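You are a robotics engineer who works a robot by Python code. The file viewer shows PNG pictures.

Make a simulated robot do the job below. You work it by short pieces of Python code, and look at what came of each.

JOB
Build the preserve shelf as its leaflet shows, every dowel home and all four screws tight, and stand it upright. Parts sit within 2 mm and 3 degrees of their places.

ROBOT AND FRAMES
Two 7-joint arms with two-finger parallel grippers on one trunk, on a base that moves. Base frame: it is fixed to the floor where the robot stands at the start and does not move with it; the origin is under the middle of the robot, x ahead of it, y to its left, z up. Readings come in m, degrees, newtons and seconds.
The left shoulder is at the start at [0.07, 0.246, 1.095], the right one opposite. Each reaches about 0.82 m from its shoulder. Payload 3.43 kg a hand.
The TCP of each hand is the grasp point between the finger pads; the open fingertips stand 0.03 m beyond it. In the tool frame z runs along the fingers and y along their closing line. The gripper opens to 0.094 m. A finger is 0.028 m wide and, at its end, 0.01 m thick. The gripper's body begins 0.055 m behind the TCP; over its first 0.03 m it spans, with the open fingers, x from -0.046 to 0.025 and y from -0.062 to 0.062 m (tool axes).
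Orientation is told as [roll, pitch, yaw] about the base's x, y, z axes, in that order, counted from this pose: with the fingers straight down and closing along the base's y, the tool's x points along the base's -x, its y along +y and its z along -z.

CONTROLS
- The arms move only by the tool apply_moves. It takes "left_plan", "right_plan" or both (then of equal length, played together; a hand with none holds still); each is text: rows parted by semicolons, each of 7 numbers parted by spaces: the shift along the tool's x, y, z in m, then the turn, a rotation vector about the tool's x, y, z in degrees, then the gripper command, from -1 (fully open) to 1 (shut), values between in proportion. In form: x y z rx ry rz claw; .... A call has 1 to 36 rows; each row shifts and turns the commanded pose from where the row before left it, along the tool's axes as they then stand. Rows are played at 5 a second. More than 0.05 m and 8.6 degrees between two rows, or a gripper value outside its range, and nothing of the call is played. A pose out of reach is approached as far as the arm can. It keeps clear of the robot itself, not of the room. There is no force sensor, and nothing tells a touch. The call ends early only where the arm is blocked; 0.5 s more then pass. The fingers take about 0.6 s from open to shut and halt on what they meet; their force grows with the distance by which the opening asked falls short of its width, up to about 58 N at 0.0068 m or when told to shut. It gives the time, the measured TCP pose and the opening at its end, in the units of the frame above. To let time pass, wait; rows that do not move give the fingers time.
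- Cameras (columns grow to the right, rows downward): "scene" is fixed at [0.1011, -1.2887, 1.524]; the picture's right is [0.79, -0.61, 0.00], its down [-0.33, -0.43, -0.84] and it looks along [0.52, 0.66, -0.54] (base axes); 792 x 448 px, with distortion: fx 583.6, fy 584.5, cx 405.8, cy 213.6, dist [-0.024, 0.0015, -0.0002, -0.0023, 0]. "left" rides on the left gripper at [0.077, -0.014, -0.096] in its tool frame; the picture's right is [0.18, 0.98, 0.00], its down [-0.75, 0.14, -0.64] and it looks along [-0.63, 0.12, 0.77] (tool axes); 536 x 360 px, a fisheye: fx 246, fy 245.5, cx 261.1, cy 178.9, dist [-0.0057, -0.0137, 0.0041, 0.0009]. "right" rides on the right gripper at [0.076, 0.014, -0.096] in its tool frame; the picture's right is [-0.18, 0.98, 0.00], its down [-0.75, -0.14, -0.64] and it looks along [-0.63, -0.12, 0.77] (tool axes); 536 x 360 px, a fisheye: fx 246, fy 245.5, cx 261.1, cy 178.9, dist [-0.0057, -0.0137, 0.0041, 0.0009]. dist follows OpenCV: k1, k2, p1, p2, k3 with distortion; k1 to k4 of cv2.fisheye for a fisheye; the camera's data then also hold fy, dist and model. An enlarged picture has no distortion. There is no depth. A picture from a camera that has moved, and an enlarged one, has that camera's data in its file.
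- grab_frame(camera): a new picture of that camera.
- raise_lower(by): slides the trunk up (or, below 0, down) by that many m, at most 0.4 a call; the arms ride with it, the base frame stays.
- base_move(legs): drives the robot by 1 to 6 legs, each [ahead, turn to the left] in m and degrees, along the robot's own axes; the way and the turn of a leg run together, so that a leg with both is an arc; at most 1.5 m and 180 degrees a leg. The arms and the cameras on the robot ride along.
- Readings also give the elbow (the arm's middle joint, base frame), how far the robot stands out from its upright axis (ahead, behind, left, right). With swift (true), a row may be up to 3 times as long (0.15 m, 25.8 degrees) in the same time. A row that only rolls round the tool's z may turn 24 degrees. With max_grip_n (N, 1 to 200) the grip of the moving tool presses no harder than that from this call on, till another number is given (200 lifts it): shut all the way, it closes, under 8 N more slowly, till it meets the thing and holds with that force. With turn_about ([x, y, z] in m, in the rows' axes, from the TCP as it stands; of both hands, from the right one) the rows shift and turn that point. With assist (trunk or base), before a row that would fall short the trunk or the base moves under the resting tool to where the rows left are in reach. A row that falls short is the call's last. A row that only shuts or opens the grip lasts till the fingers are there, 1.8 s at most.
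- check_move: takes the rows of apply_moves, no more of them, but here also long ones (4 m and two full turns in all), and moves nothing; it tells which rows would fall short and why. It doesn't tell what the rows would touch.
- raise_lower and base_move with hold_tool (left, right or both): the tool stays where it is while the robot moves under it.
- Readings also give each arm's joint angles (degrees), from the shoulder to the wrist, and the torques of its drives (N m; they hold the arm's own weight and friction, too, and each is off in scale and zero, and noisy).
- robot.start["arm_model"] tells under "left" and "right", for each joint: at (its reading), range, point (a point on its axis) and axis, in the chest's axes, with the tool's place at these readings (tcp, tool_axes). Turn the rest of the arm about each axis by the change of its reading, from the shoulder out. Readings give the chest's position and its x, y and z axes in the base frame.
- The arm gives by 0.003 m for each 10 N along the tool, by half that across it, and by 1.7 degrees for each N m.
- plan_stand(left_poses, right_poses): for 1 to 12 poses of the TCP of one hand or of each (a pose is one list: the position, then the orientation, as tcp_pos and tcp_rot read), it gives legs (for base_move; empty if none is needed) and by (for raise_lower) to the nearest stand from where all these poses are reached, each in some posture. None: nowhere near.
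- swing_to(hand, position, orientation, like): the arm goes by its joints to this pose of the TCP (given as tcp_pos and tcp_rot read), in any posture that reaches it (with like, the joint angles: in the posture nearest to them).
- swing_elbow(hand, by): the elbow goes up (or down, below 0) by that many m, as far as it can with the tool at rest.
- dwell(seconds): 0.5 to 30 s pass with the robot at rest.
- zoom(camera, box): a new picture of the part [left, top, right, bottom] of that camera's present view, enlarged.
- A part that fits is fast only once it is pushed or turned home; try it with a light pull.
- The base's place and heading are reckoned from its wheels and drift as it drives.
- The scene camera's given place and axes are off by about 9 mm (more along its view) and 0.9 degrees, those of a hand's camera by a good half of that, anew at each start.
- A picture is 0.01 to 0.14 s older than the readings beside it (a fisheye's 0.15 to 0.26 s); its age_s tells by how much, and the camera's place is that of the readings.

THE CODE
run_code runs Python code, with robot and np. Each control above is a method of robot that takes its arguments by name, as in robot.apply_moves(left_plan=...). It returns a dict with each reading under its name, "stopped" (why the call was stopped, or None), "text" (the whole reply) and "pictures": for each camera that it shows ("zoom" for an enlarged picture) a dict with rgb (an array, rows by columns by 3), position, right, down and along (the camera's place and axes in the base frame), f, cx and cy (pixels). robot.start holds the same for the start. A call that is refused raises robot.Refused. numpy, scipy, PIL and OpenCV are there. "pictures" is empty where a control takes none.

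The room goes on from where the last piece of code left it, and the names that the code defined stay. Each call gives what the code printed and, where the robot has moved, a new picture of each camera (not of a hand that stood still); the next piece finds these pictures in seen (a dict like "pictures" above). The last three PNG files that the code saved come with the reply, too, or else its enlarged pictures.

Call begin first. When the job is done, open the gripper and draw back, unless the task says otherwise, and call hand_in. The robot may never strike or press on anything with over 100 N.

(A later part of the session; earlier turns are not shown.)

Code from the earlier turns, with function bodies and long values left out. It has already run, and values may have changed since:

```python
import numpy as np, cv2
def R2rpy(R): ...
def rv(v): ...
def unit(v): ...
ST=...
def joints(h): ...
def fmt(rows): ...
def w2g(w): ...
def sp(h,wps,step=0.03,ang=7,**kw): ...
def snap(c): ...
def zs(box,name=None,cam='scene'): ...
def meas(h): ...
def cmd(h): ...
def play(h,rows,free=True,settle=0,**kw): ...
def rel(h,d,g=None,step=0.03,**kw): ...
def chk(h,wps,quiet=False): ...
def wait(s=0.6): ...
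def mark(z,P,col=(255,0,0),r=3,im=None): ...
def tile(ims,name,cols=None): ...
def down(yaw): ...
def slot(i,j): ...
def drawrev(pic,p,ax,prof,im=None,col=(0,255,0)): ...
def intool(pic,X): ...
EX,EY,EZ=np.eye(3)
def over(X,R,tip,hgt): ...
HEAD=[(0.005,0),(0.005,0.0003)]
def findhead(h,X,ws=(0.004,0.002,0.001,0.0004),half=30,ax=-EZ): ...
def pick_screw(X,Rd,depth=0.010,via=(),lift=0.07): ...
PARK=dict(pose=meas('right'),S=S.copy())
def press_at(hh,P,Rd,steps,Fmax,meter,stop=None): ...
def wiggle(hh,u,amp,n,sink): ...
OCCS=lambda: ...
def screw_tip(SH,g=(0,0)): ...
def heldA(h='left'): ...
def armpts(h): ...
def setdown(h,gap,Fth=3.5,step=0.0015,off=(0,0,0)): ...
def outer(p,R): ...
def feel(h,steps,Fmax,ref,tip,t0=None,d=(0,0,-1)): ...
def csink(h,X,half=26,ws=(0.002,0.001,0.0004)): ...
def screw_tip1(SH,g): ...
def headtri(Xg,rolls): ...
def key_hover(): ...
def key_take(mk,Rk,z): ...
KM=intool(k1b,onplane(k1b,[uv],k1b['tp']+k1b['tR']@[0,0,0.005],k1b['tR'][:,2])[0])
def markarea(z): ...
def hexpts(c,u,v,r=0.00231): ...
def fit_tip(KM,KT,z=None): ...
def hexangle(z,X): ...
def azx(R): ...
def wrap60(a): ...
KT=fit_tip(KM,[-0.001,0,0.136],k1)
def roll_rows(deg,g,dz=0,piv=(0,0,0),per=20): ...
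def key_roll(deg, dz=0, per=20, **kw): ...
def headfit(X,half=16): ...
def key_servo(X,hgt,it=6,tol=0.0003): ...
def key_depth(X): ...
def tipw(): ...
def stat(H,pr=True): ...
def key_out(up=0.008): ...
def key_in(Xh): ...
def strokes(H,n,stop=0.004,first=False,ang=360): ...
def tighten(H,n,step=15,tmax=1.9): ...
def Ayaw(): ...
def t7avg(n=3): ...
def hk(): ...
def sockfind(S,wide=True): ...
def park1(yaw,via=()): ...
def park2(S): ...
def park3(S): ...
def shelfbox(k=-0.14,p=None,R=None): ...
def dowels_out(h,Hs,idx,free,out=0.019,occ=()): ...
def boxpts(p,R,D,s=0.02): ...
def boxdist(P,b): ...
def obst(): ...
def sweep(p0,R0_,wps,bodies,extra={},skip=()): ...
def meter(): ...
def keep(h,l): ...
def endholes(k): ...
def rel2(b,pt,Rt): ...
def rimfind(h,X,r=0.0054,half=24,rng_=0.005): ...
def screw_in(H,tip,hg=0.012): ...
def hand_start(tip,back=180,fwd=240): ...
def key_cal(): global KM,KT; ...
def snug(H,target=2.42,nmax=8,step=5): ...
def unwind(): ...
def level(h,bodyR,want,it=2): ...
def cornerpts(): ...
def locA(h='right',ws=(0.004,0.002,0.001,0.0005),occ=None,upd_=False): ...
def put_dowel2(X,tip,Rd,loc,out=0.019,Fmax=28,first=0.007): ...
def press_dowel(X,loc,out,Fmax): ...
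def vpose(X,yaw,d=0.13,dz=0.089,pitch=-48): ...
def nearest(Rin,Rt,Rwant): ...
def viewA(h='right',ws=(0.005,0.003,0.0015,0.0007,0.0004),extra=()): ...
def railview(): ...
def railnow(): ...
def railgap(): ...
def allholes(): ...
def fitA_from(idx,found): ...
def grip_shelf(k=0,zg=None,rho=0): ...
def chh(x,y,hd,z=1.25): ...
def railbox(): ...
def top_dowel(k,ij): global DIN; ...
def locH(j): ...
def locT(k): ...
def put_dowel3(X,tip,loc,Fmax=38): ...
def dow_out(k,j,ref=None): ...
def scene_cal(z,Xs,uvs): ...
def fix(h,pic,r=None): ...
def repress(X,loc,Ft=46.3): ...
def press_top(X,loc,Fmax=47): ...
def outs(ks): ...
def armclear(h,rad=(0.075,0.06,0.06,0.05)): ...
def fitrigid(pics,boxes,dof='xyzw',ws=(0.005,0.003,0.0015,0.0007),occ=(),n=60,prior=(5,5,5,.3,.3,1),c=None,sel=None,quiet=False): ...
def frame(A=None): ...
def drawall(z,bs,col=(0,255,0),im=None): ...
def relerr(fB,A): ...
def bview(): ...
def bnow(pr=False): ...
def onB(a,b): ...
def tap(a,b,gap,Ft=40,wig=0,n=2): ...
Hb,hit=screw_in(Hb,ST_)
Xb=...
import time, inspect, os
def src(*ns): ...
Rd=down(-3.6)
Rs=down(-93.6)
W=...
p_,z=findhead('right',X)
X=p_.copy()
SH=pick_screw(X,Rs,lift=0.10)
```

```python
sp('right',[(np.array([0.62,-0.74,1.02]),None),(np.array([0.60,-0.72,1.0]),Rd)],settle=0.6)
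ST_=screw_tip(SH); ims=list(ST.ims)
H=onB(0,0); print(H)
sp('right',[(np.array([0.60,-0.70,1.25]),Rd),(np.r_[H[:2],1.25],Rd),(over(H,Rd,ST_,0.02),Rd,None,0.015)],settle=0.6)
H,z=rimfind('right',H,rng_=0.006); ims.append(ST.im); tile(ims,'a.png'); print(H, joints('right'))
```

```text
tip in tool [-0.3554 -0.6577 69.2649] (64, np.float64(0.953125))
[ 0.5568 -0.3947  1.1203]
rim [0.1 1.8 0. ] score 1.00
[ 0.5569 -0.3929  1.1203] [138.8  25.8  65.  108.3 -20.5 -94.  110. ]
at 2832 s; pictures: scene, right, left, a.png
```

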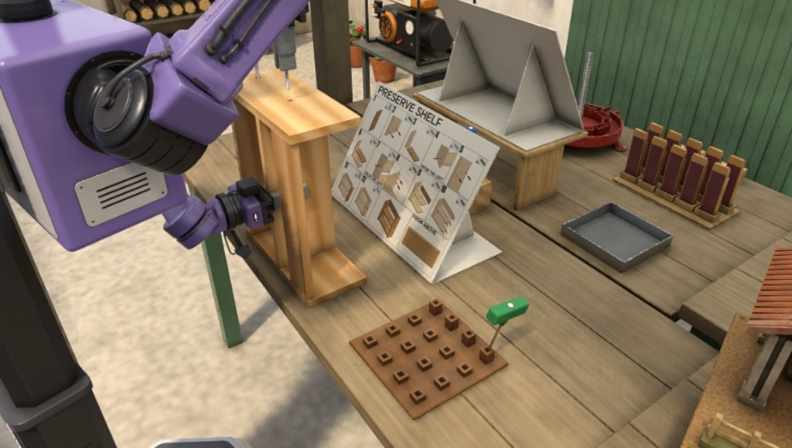

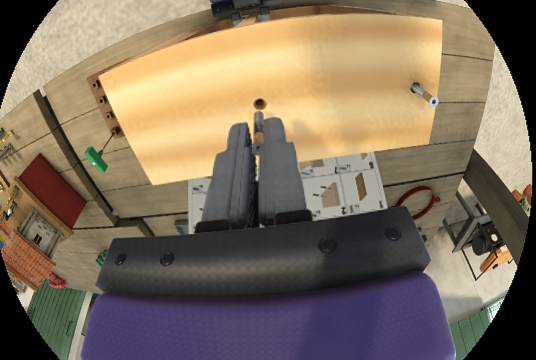

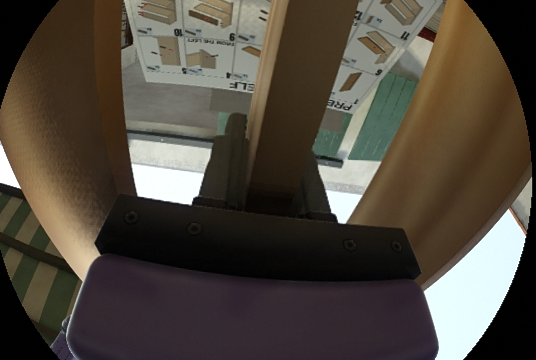

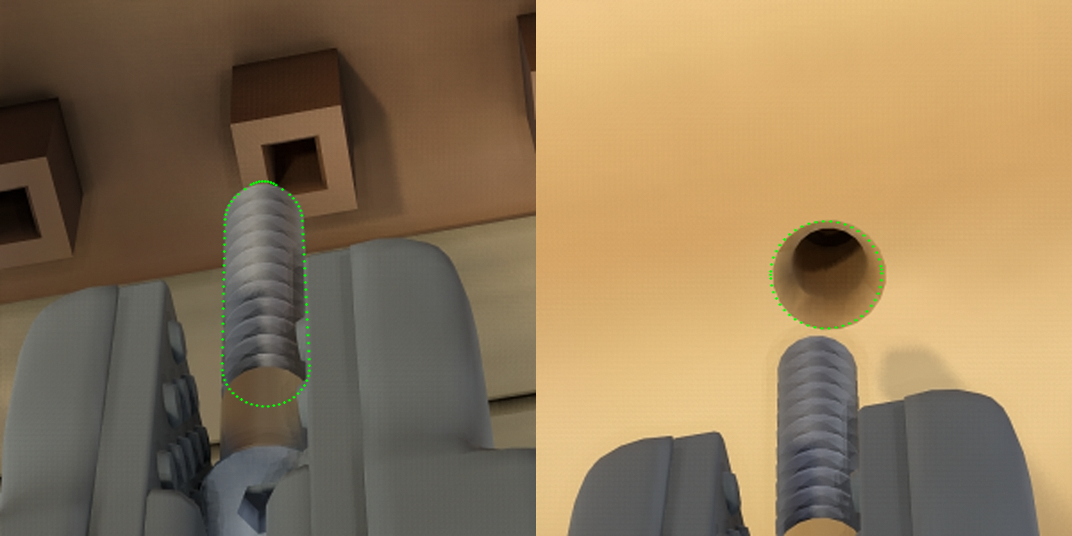

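```python
H,hit=screw_in(H,ST_); print(H,hit)
r=robot.check_move(right_plan=fmt(roll_rows(-200,1,0,ST_)+roll_rows(230,1,0,ST_))); print(r['text'])
```

```text
rim [0. 0. 0.] score 1.00
  err [ 1.26  0.5  -7.49]
rim [-0.1  0.   0. ] score 0.89
  err [-0.84  0.11  0.21]
rim [-0.3 -0.3  0. ] score 0.89
  err [-1.   -0.22  0.23]
rim [0.  0.6 0. ] score 0.92
  err [0.01 0.08 0.21]
  tip [-1.  -0.2 -2.5] F [-0.3 -0.6  1.6] lag [ 0.8 -0.7 -0.5 -0.   0.   0. ]
  tip [-0.7  0.1 -9. ] F [ 1.  -0.4  0.7] lag [ 0.5 -1.1  0.  -0.1  0.1  0.1]
  tip [ -0.6  -0.3 -14.2] F [ 0.1 -0.1  0.8] lag [ 0.4 -0.7  0.2 -0.   0.1  0.1]
  tip [ -0.9  -0.7 -17.3] F [ 0.2 -0.   0.4] lag [ 0.6 -0.3  0.3 -0.   0.1  0.1]
  tip [ -0.6  -0.4 -18. ] F [ 0.1 -0.   0.2] lag [ 0.3 -0.6 -0.9 -0.   0.   0.1]
  tip [ -0.9  -0.2 -19.2] F [ 0.1 -0.4  3.5] lag [ 0.6 -0.7 -1.8 -0.   0.1  0.1]
  tip [ -0.8  -0.3 -19.2] F [ 0.2 -0.7  5.9] lag [ 0.7 -0.7 -2.7 -0.   0.1  0.1]
[ 0.5565 -0.3926  1.1203] True
every row is in reach
at 2845 s; pictures: scene, right, 4186_zoom.png, 4189_zoom.png, 4192_zoom.png
```

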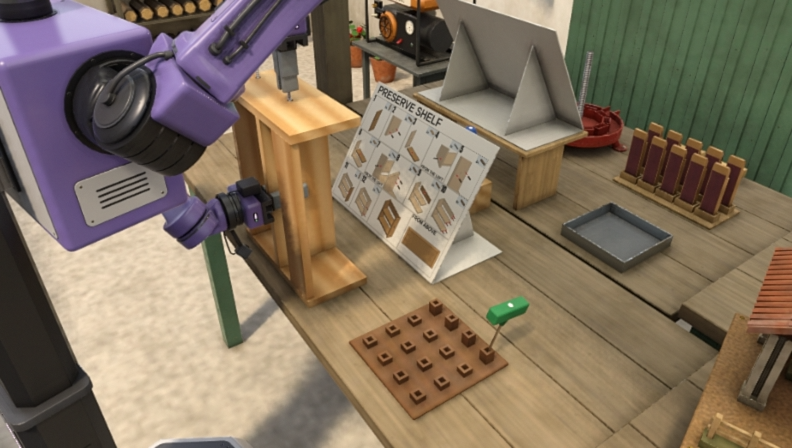

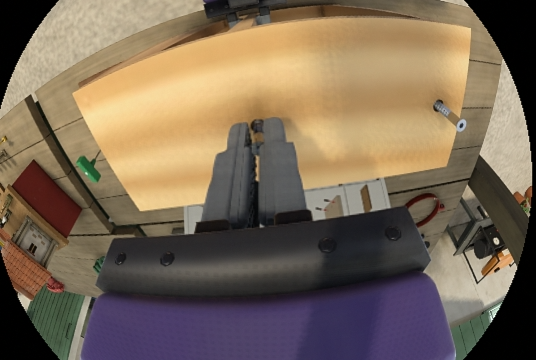

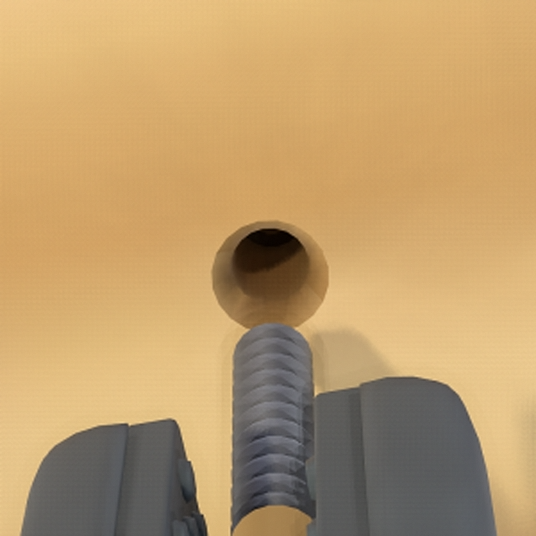

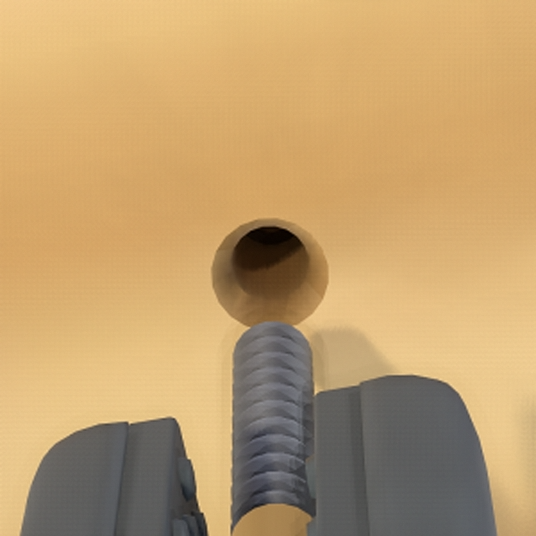

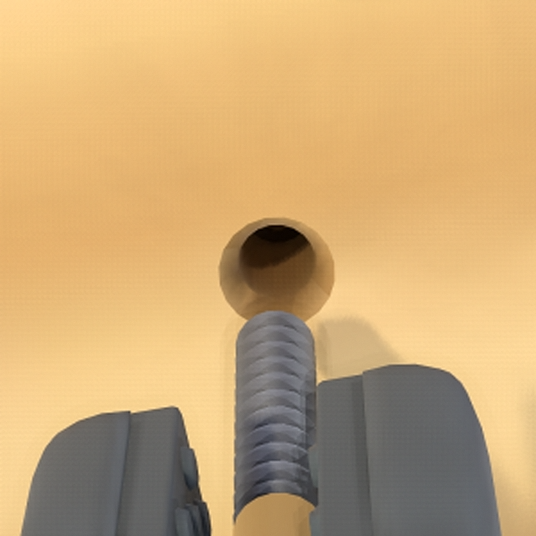

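```python
hand_start(ST_,200,230)
Hm=H.copy(); Xm,z=findhead('right',Hm+[0,0,0.0305]); tile([drawrev(z,Xm,-EZ,HEAD)],'a.png'); print(Xm,Xb,Hb)
```

```text
tau7 0.23 [ 1.2  0.1  0.8  0.2 -0.1  0.3] q7 134.2
head [-0.01 -0.61  0.  ] score 0.96 (98, np.float64(1.0))
[ 0.5565 -0.3932  1.1508] [ 0.5638 -0.2541  1.1508] [ 0.5646 -0.2546  1.1203]
at 2857 s; pictures: scene, right, left, a.png
```

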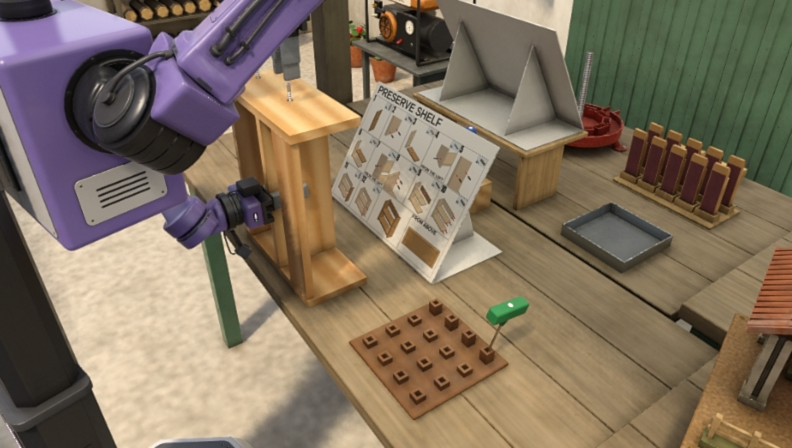

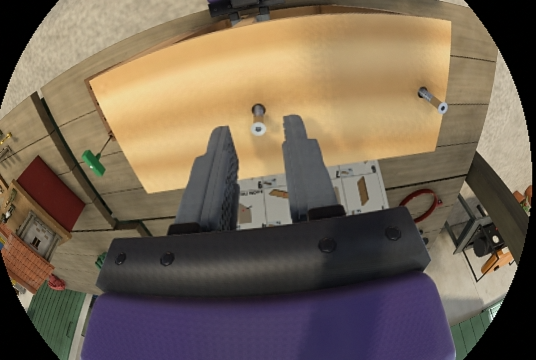

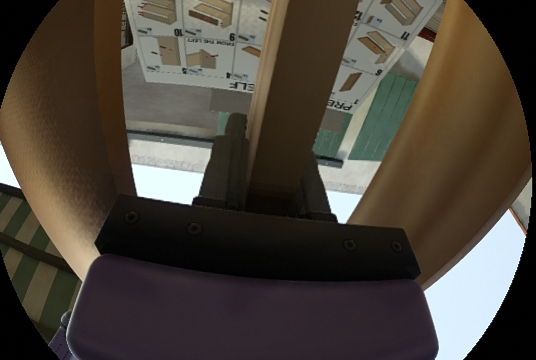

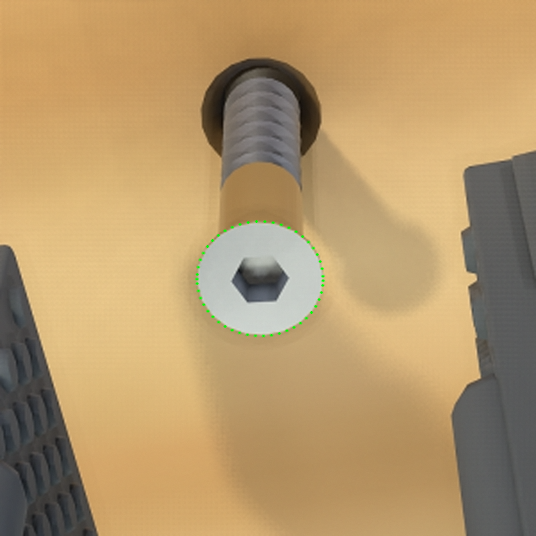

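```python
sp('right',[(np.r_[cmd('right')[0][:2],1.24],None),(np.array([0.60,-0.74,1.22]),Rd,w2g(0.092))])
mk,Rk2,S,z=key_hover(); tile(ST.ims,'a.png'); print(mk, S)
```

```text
fit n=99 inl=1.00 rms=0.049 sd [0.0093 0.0094]
socket moved [-0.1468  1.1059  0.    ]
lean 13.5 turn from parked [ 0.1188 -0.7221 -1.0027]
[ 0.6712 -0.847   0.8947] [ 0.6518 -0.8271  0.7888]
at 2865 s; pictures: scene, right, left, a.png
```

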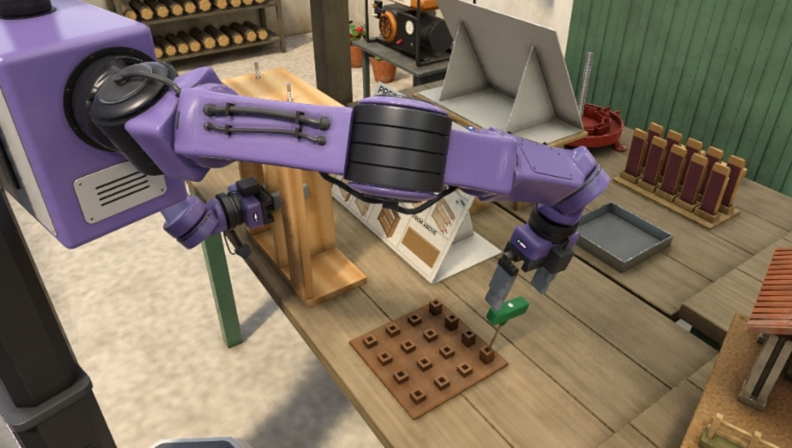

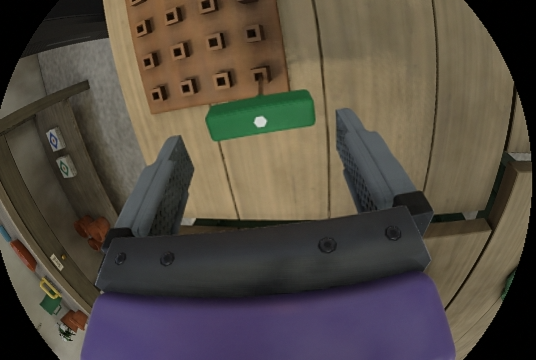

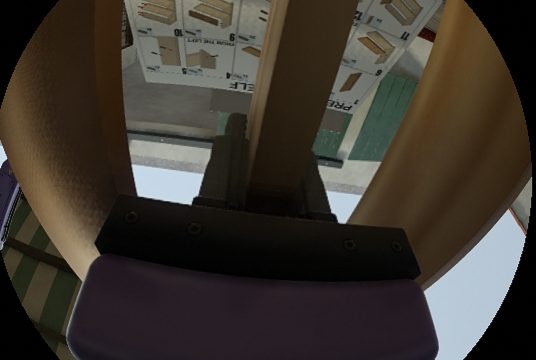

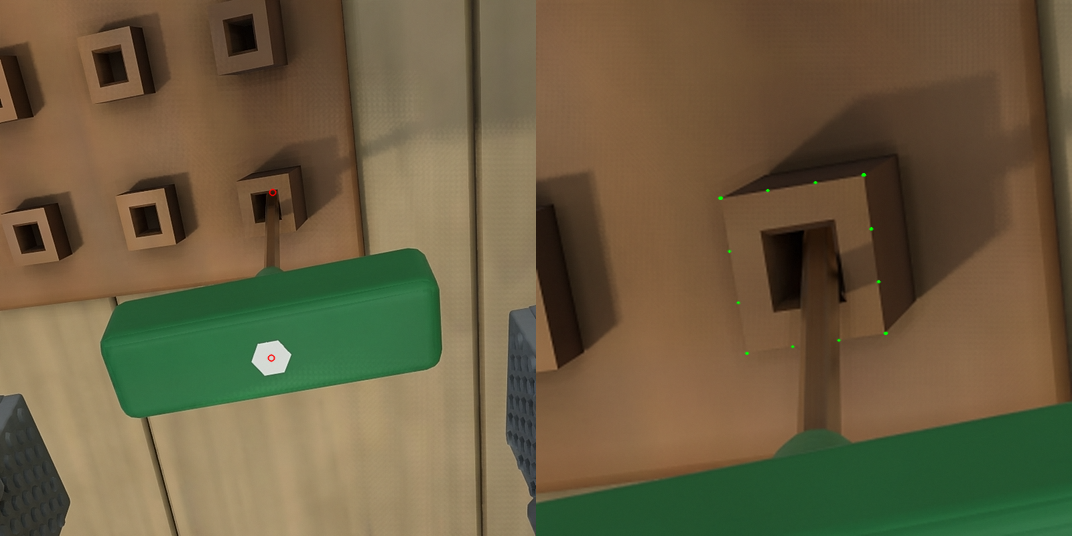

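```python
print('old',KM*1000,KT*1000)
key_take(mk,Rk2,z); PARK['S']=S
sp('right',[(np.array([0.64,-0.79,1.08]),None),(np.array([0.62,-0.76,1.10]),Rd)],settle=0.6)
ST.ims=[]; z=key_cal(); print(KM*1000,KT*1000, np.degrees(np.arccos(unit(KT-KM)[2])))
tile([mark(z,[z['tp']+z['tR']@KM,z['tp']+z['tR']@KT])]+list(ST.ims),'a.png')
```

```text
old [-0.071   0.1014  5.    ] [  0.322    0.4006 136.    ]
w 0.0747 [ 1.  -0.4  0.8  0.1 -0.2 -0.1]
KM [0.7786 0.1504 5.    ]
key tip [  0.69   1.05 136.  ] inl 0.88
[0.7786 0.1504 5.    ] [  0.6875   1.0494 136.    ] 0.3951836532403794
at 2876 s; pictures: scene, right, left, a.png
```

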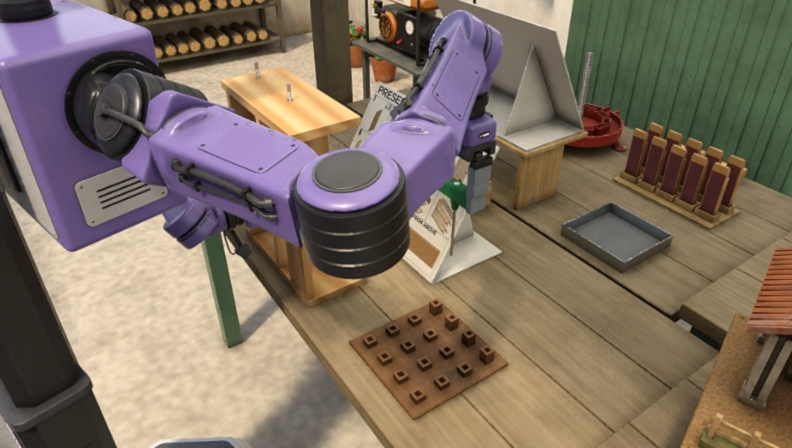

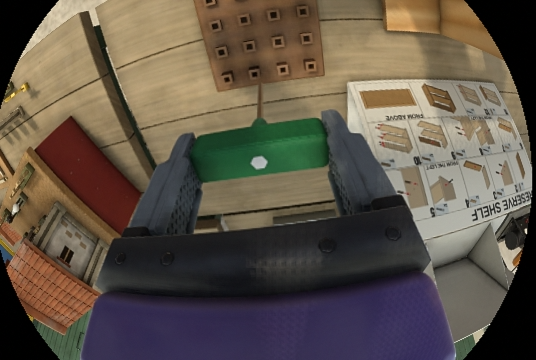

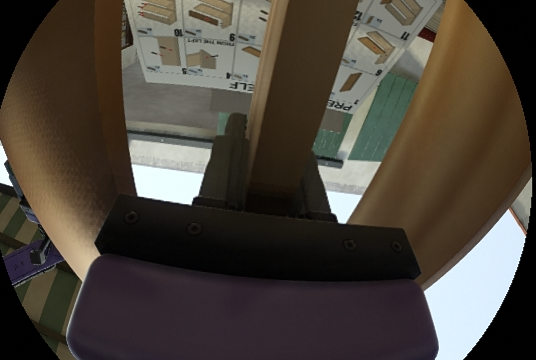

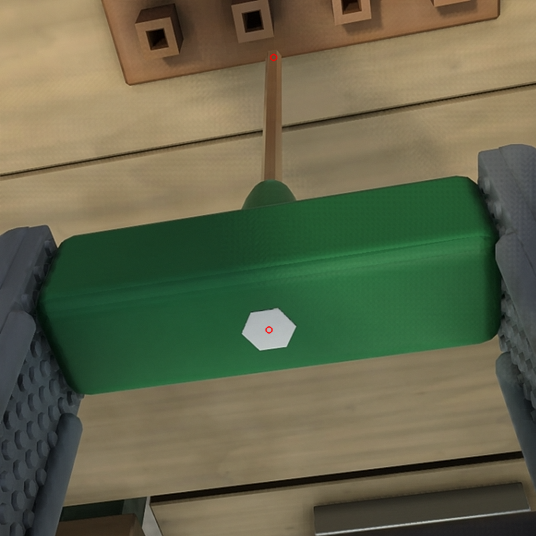

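```python
def key_roll(deg,dz=0,per=20,**kw):
    n=int(np.ceil(abs(deg)/per)); a=deg/n; ax=unit(KT-KM); tilt=np.degrees(np.arccos(ax[2]))
    if tilt<0.5: rows=roll_rows(deg,1,dz,KT,per)
    else:
        n=int(np.ceil(abs(deg)/8)); a=deg/n; d=KT-rv(ax*a)@KT+ax*dz/n; rows=[np.r_[d,ax*a,1]]*n
    kw.setdefault('free',False); return play('right',rows,**kw)
Rk=Rd.copy(); H=Hm.copy(); Xh=Xm.copy()
sp('right',[(np.array([0.60,-0.72,1.33]),Rk),(np.r_[Xh[:2],1.33],Rk),(over(Xh,Rk,KT,0.022),Rk,None,0.012)],settle=0.6)
p_,z=findhead('right',Xh); ha=hexangle(z,p_); a=-wrap60(ha-azx(z['tR'])); print(ha,a,joints('right'),ST.r['right_elbow'] if 'right_elbow' in ST.r else '', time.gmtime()[3:6])
tile([drawrev(z,p_,-EZ,HEAD)],'a.png')
print(robot.check_move(right_plan=fmt(roll_rows(a-240,1,0,KT,24)+roll_rows(360,1,0.003,KT,24)))['text'])
print(robot.check_move(right_plan=fmt(roll_rows(a+60,1,0,KT,24)+roll_rows(-360,1,0.0,KT,24)))['text'])
```

```text
head [ 0.31 -0.59  0.  ] score 0.79 (46, np.float64(0.9782608695652174))
51.0 5.337853670243533 [ 145.9   23.4   68.3   96.4   -4.2 -110.6  112.4] [0.4381, -0.7061, 1.4695] (6, 14, 46)
right hand would fall short: row 24, 25 (row 24: joint 1, 7 at its end (1 is at the shoulder); short by 0.001 m and 11.0 degrees; another posture of the arm reaches the last pose; with assist the robot looks for a place from which the rows are in reach)
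every row is in reach
at 2881 s; pictures: scene, right, a.png
```

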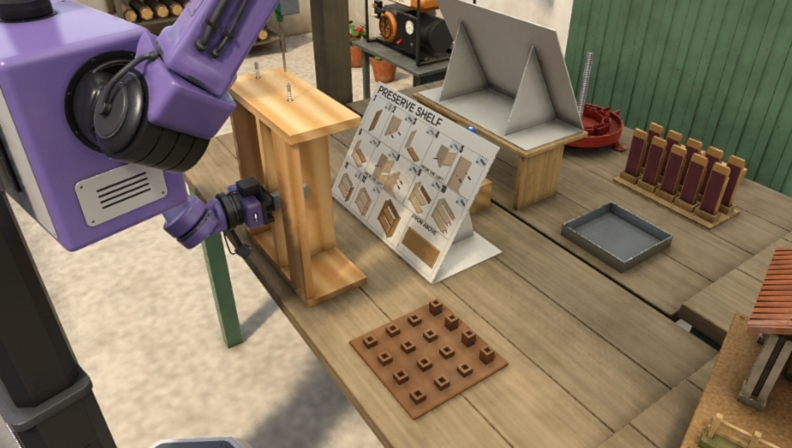

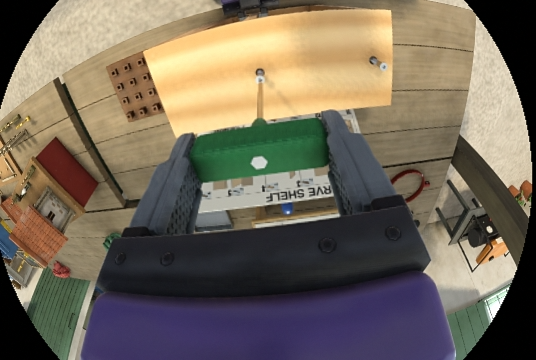

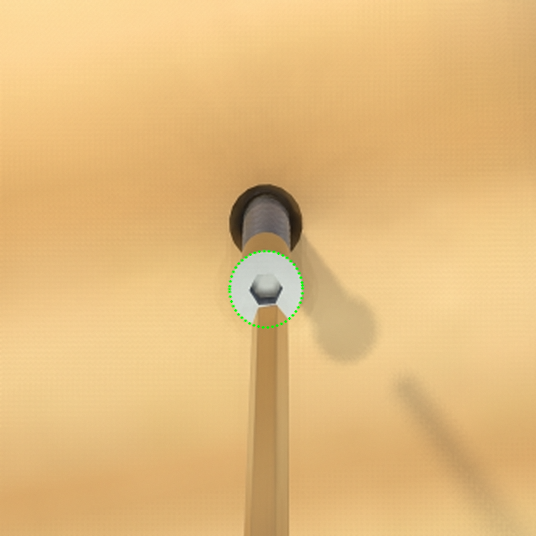

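```python
sp('right',[(over(p_,Rk,KT,0.008)+ (cmd('right')[0]-meas('right')[0])*[1,1,0],None,None,0.008)],settle=0.5,free=False)
key_roll(a-240,per=24,settle=0.6); print(joints('right'))
ok=key_in(p_); print(ok)
if ok:
    key_roll(300,0.0023,per=15,settle=0.5); print(stat(H))
```

```text
[ 111.3   25.8  105.4   98.4   -9.8 -143.1  -85.2]
  in: tries 4 err [ 0.12 -0.26 -0.7 ] F 5.4 dz -3.8 depth 2.8 True
True
  q7 153 tau7 0.32 head 28.0 lag [-0.3 -0.6 -2.4  0.1  0.5 -0.7] depth [ 2.9 -0.2] Llag [-1.4 -1.3  0.3  0.   0.1 -0.2]
(np.float64(0.028049172801169586), np.float64(0.0028749874339473735))
at 2897 s; pictures: scene, right, left, 4270_zoom.png, 4273_zoom.png, 4277_zoom.png
```

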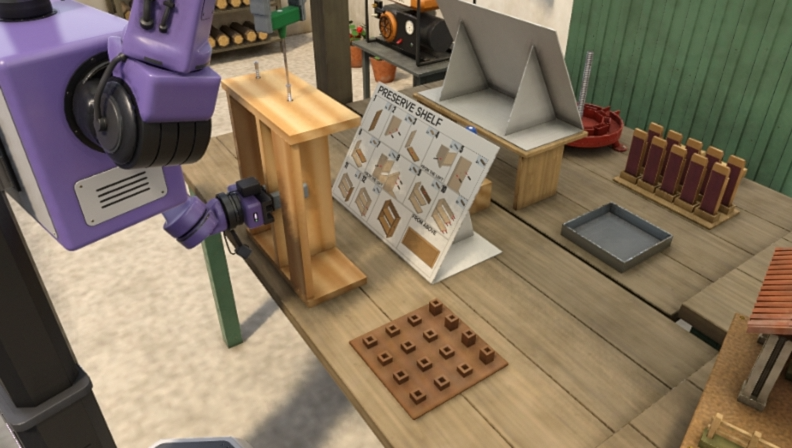

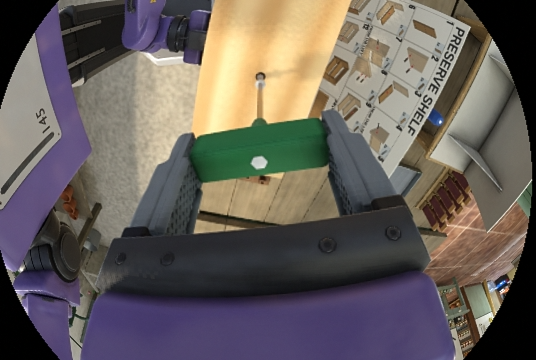

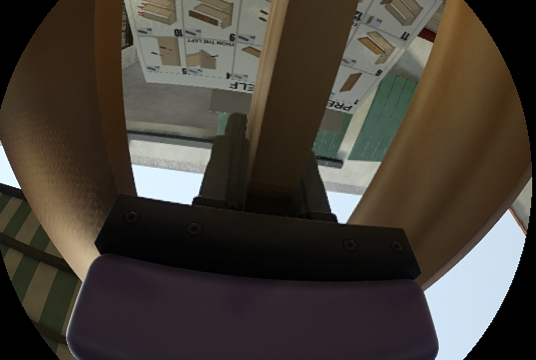

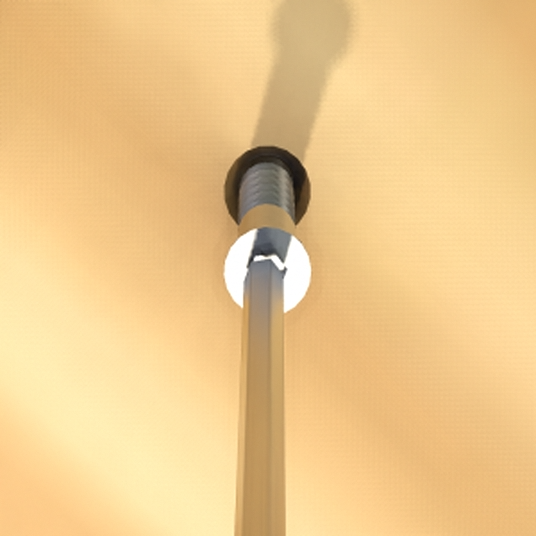

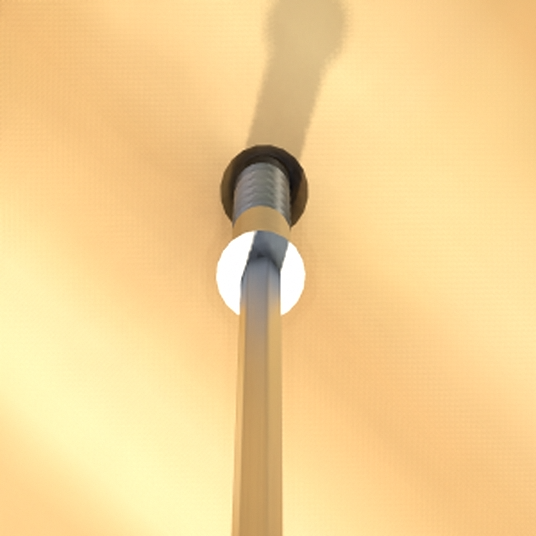

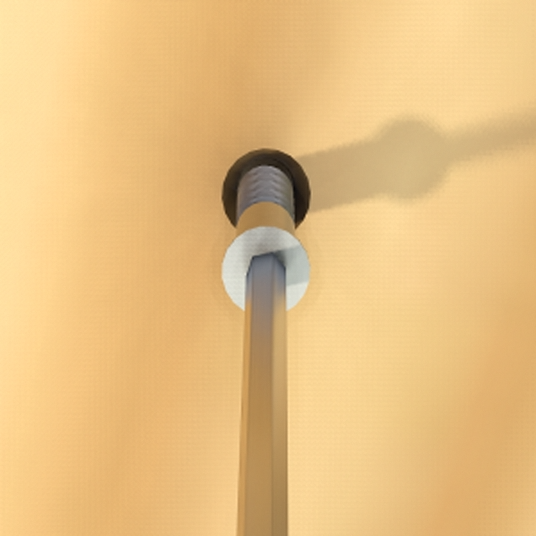

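```python
t=time.time(); print(strokes(H,3,stop=0.003)); print(time.time()-t)
```

```text
in: tries 2 err [-0.17  0.09 -0.01] F 5.3 dz -3.0 depth 2.6 True
  q7 151 tau7 0.46 head 24.7 lag [-0.3 -0.8 -2.5  0.   0.4 -0.5] depth [ 2.7 -0.4] Llag [-1.1 -1.1  0.3  0.   0.  -0.1]
  in: tries 1 err [-0.37 -0.09 -0.16] F 8.4 dz -2.3 depth 2.7 True
  q7 152 tau7 0.49 head 21.7 lag [ 0.6 -1.  -2.8  0.1  0.4 -1. ] depth [ 2.8 -0.5] Llag [-0.6 -0.6  0.2  0.   0.1 -0.1]
  in: tries 1 err [ 0.39 -0.06 -0.78] F 6.7 dz -3.2 depth 2.8 True
  q7 148 tau7 0.52 head 19.3 lag [ 1.3 -0.8 -4.   0.3  0.6 -1.1] depth [ 3.  -0.6] Llag [-0.7 -0.3 -0.5  0.   0.1 -0.2]
more
228.02560377120972
at 2942 s; pictures: scene, right, left, 4318_zoom.png, 4321_zoom.png, 4325_zoom.png
```

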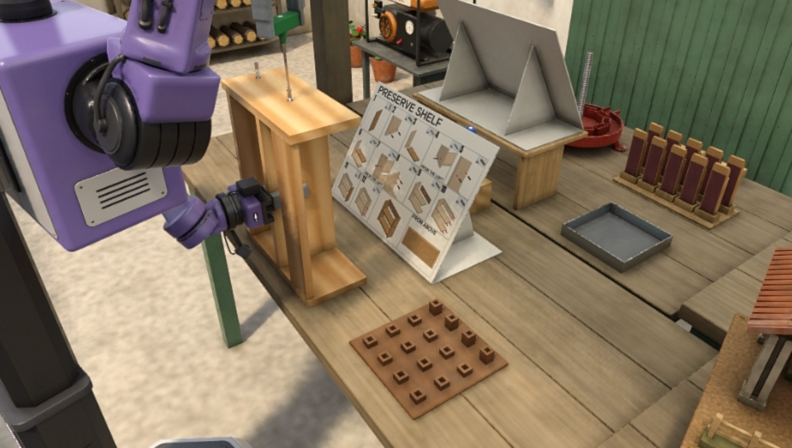

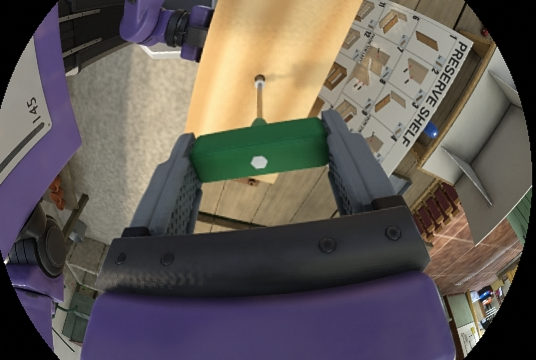

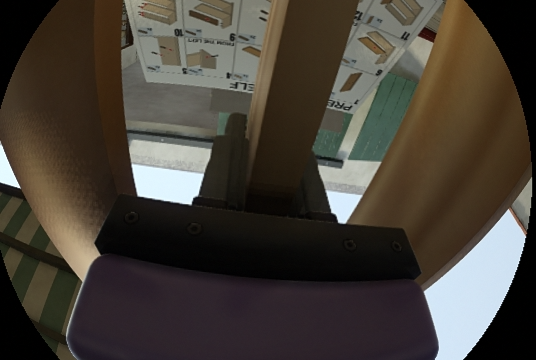

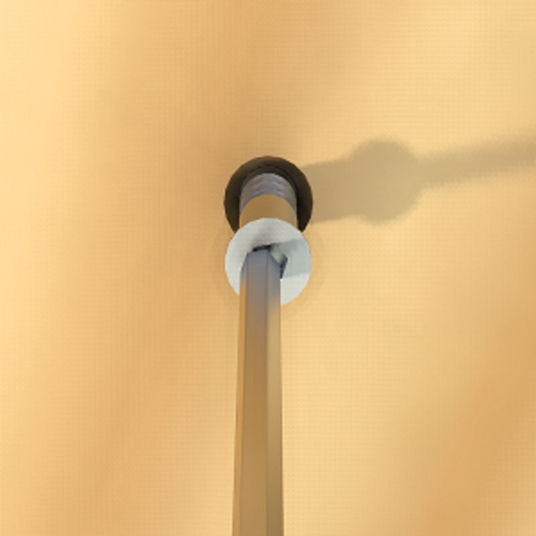

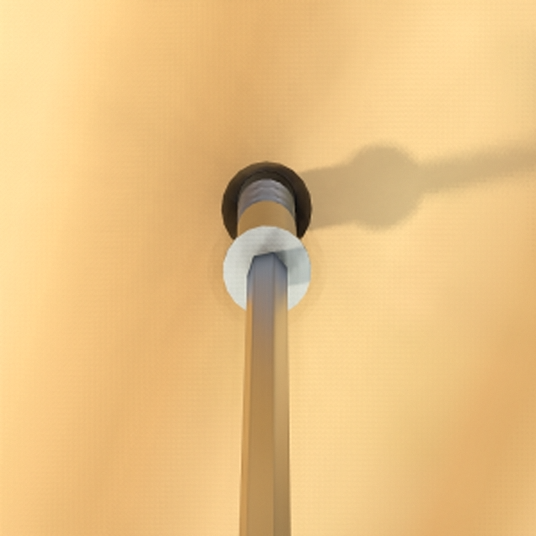

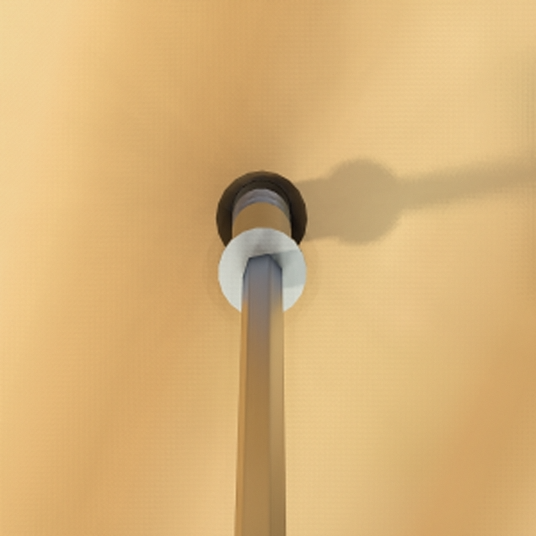

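```python
print(strokes(H,3,stop=0.003))
```

```text
in: tries 3 err [-0.23  0.05 -0.15] F 6.2 dz -3.3 depth 2.9 True
  q7 148 tau7 0.71 head 15.5 lag [ 0.6 -0.5 -2.8  0.1  0.5 -1.2] depth [ 3.1 -0.7] Llag [-0.4 -0.7  0.3 -0.   0.2 -0.1]
  in: tries 5 err [-0.16  0.45 -0.33] F 8.7 dz -2.5 depth 3.3 True
  q7 145 tau7 0.78 head 12.7 lag [-0.7  0.4 -3.5 -0.1  0.4 -1.2] depth [ 3.6 -0.7] Llag [-0.9 -0.6  1.1 -0.   0.2 -0. ]
  in: tries 2 err [-0.11  0.39 -0.09] F 5.8 dz -3.5 depth 3.5 True
  q7 145 tau7 0.74 head 9.6 lag [ 0.  -2.1 -4.2  0.2  0.5 -1.4] depth [ 3.6 -0.7] Llag [-0.8 -0.5  1.   0.1  0.3  0.1]
more
at 2993 s; pictures: scene, right, 4384_zoom.png, 4387_zoom.png, 4391_zoom.png
```

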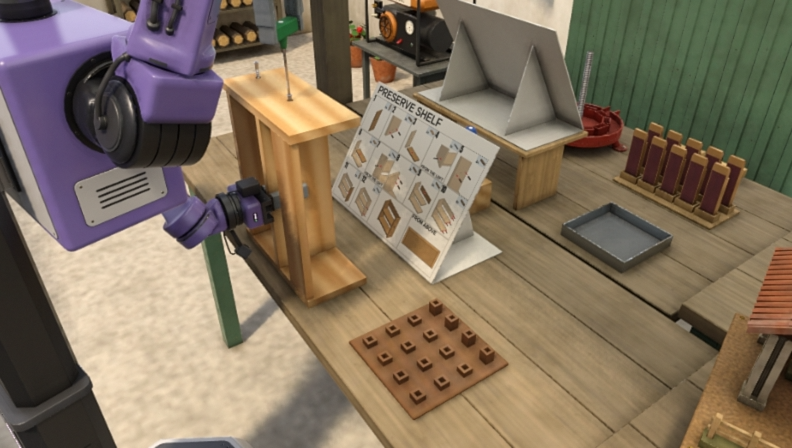

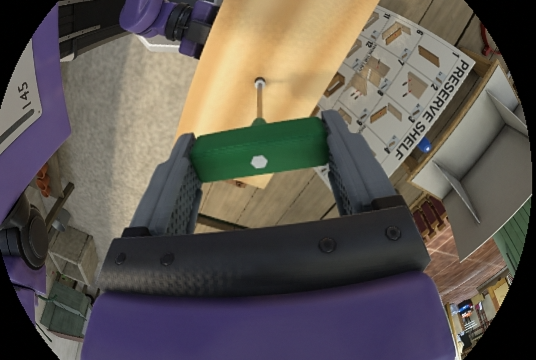

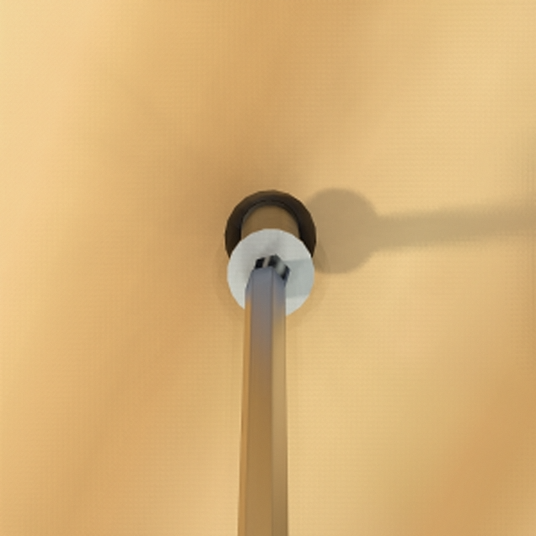

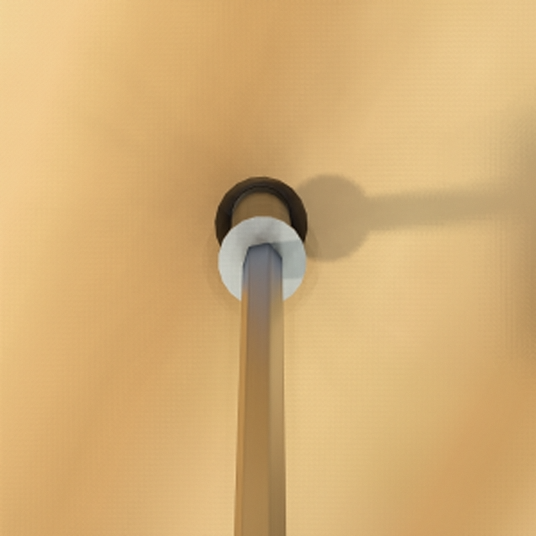

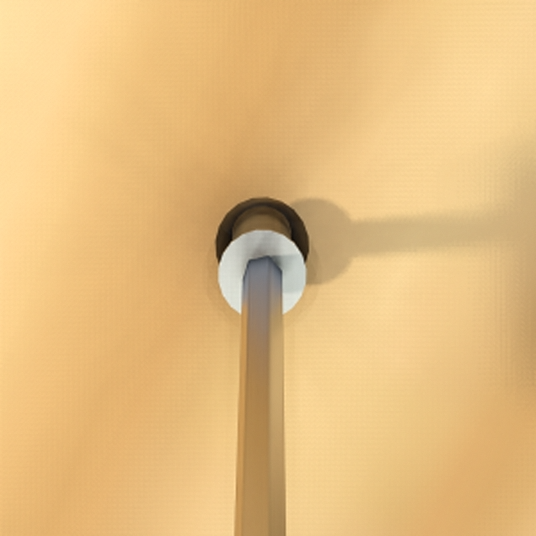

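```python
print(strokes(H,2,stop=0.003))
```

```text
in: tries 1 err [-0.3   0.07  0.52] F 11.3 dz 0.4 depth -1.4 False
  in: tries 5 err [ 0.75 -1.28 -0.47] F 12.5 dz -1.7 depth 3.6 False
  in: tries 1 err [-0.01 -0.04 -0.85] F 8.7 dz -2.0 depth 3.4 True
  q7 141 tau7 0.81 head 6.4 lag [ 0.9 -1.1 -5.6 -0.1  0.6 -1.8] depth [ 3.7 -0.6] Llag [-0.3 -0.5  1.2 -0.   0.2  0.1]
  in: tries 2 err [-0.15 -0.41  0.4 ] F 5.0 dz -3.0 depth 3.6 True
  q7 140 tau7 0.98 head 3.7 lag [ 1.4 -1.7 -5.1  0.   0.3 -1.8] depth [ 3.7 -0.7] Llag [-0.1 -0.7  1.2  0.   0.2  0.2]
more
at 3047 s; pictures: scene, right, 4462_zoom.png, 4465_zoom.png, 4469_zoom.png
```

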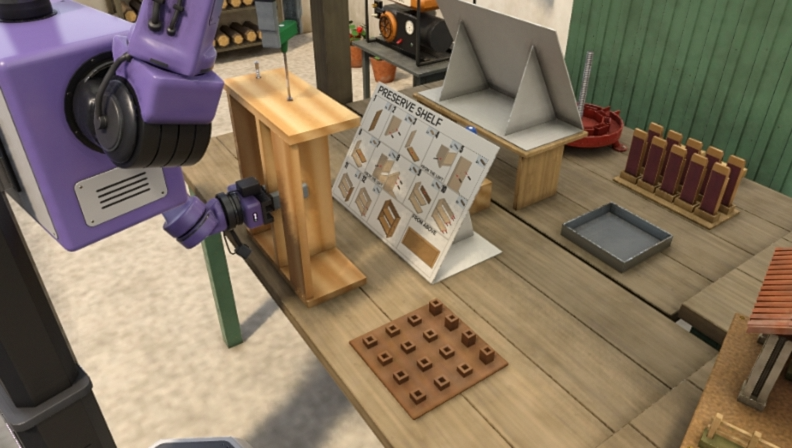

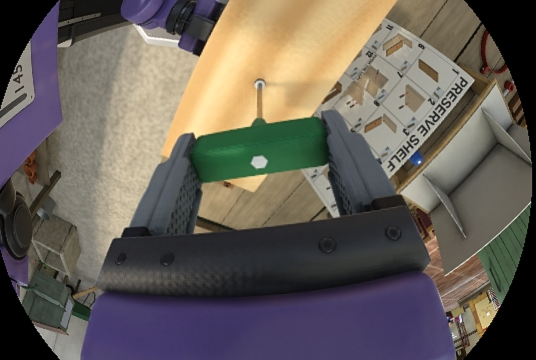

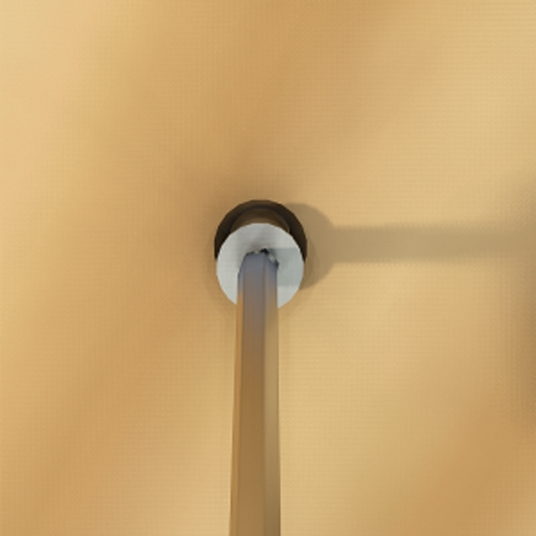

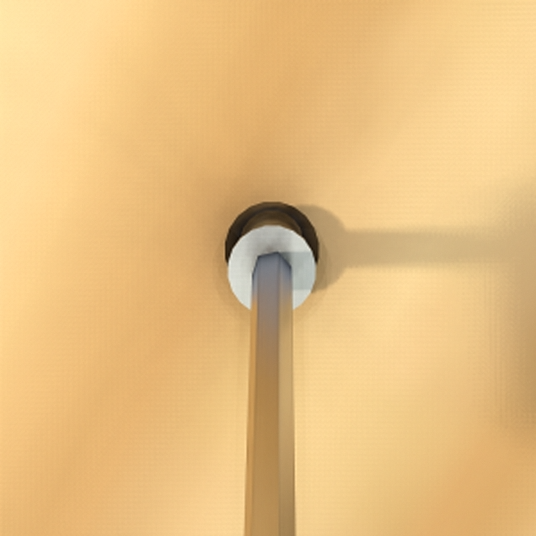

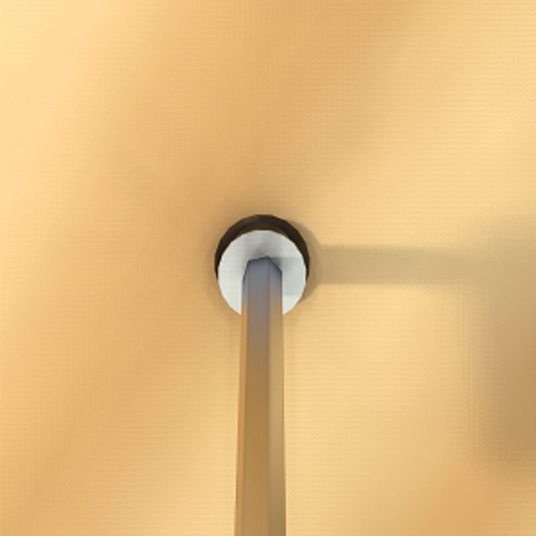

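```python
Xh=key_out(0.035); wait(0.5); print(Xh, KM*1000, KT*1000); z=key_cal()
tile([mark(z,[z['tp']+z['tR']@KM,z['tp']+z['tR']@KT])],'a.png'); print(ST.r['right_width'])
```

```text
[ 0.5558 -0.3929  1.1237] [0.7786 0.1504 5.    ] [  0.6875   1.0494 136.    ]
KM [1.0983 0.2732 5.    ]
key tip [  0.34   0.32 136.  ] inl 1.00
0.0749
at 3051 s; pictures: scene, right, a.png
```

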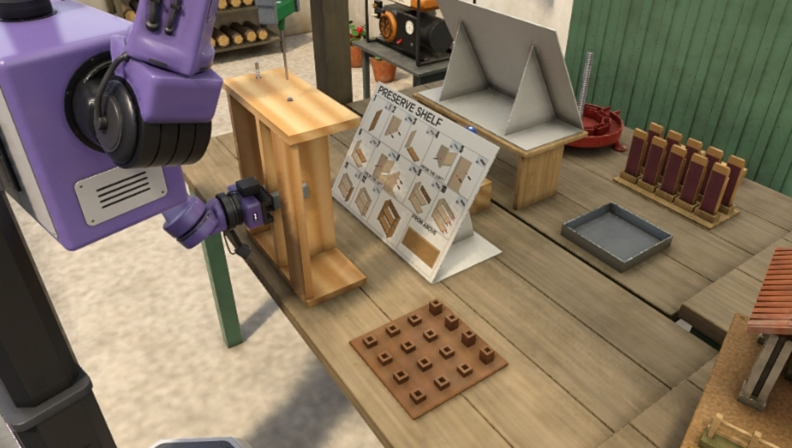

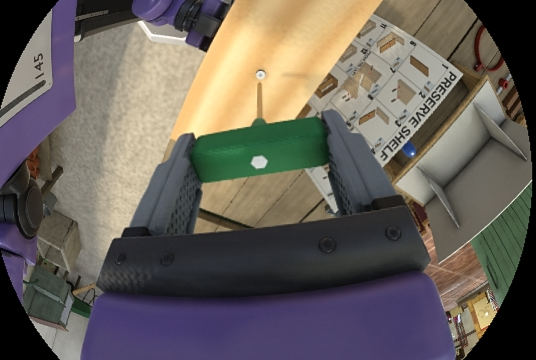

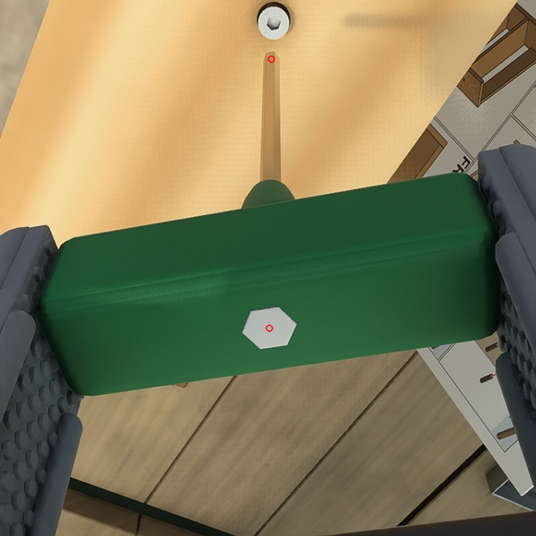

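```python
rel('right',[0,0,-0.027],step=0.009,free=False,settle=0.5)
print(robot.check_move(right_plan=fmt(roll_rows(-300,1,0,KT,24)+roll_rows(360,1,0.003,KT,24)))['text'])
key_roll(-300,per=24,settle=0.6); ok=key_in(Xh); print(ok)
if ok:
    key_roll(345,0.0027,per=15,settle=0.5); print(stat(H))
```

```text
right hand would fall short: row 28 (row 28: joint 1, 7 at its end (1 is at the shoulder); short by 0.001 m and 15.0 degrees; another posture of the arm reaches the last pose; with assist the robot looks for a place from which the rows are in reach)
  in: tries 3 err [0.02 0.09 1.09] F 6.0 dz -2.3 depth 2.9 True
True
  q7 169 tau7 1.03 head 0.5 lag [ 1.7 -1.3 -5.3  0.   0.7 -2.3] depth [ 3.  -0.1] Llag [-0.4 -0.4  1.   0.   0.2  0.2]
(np.float64(0.00048097173421068895), np.float64(0.0030001686613561063))
at 3067 s; pictures: scene, right, left, 4491_zoom.png, 4494_zoom.png, 4498_zoom.png
```

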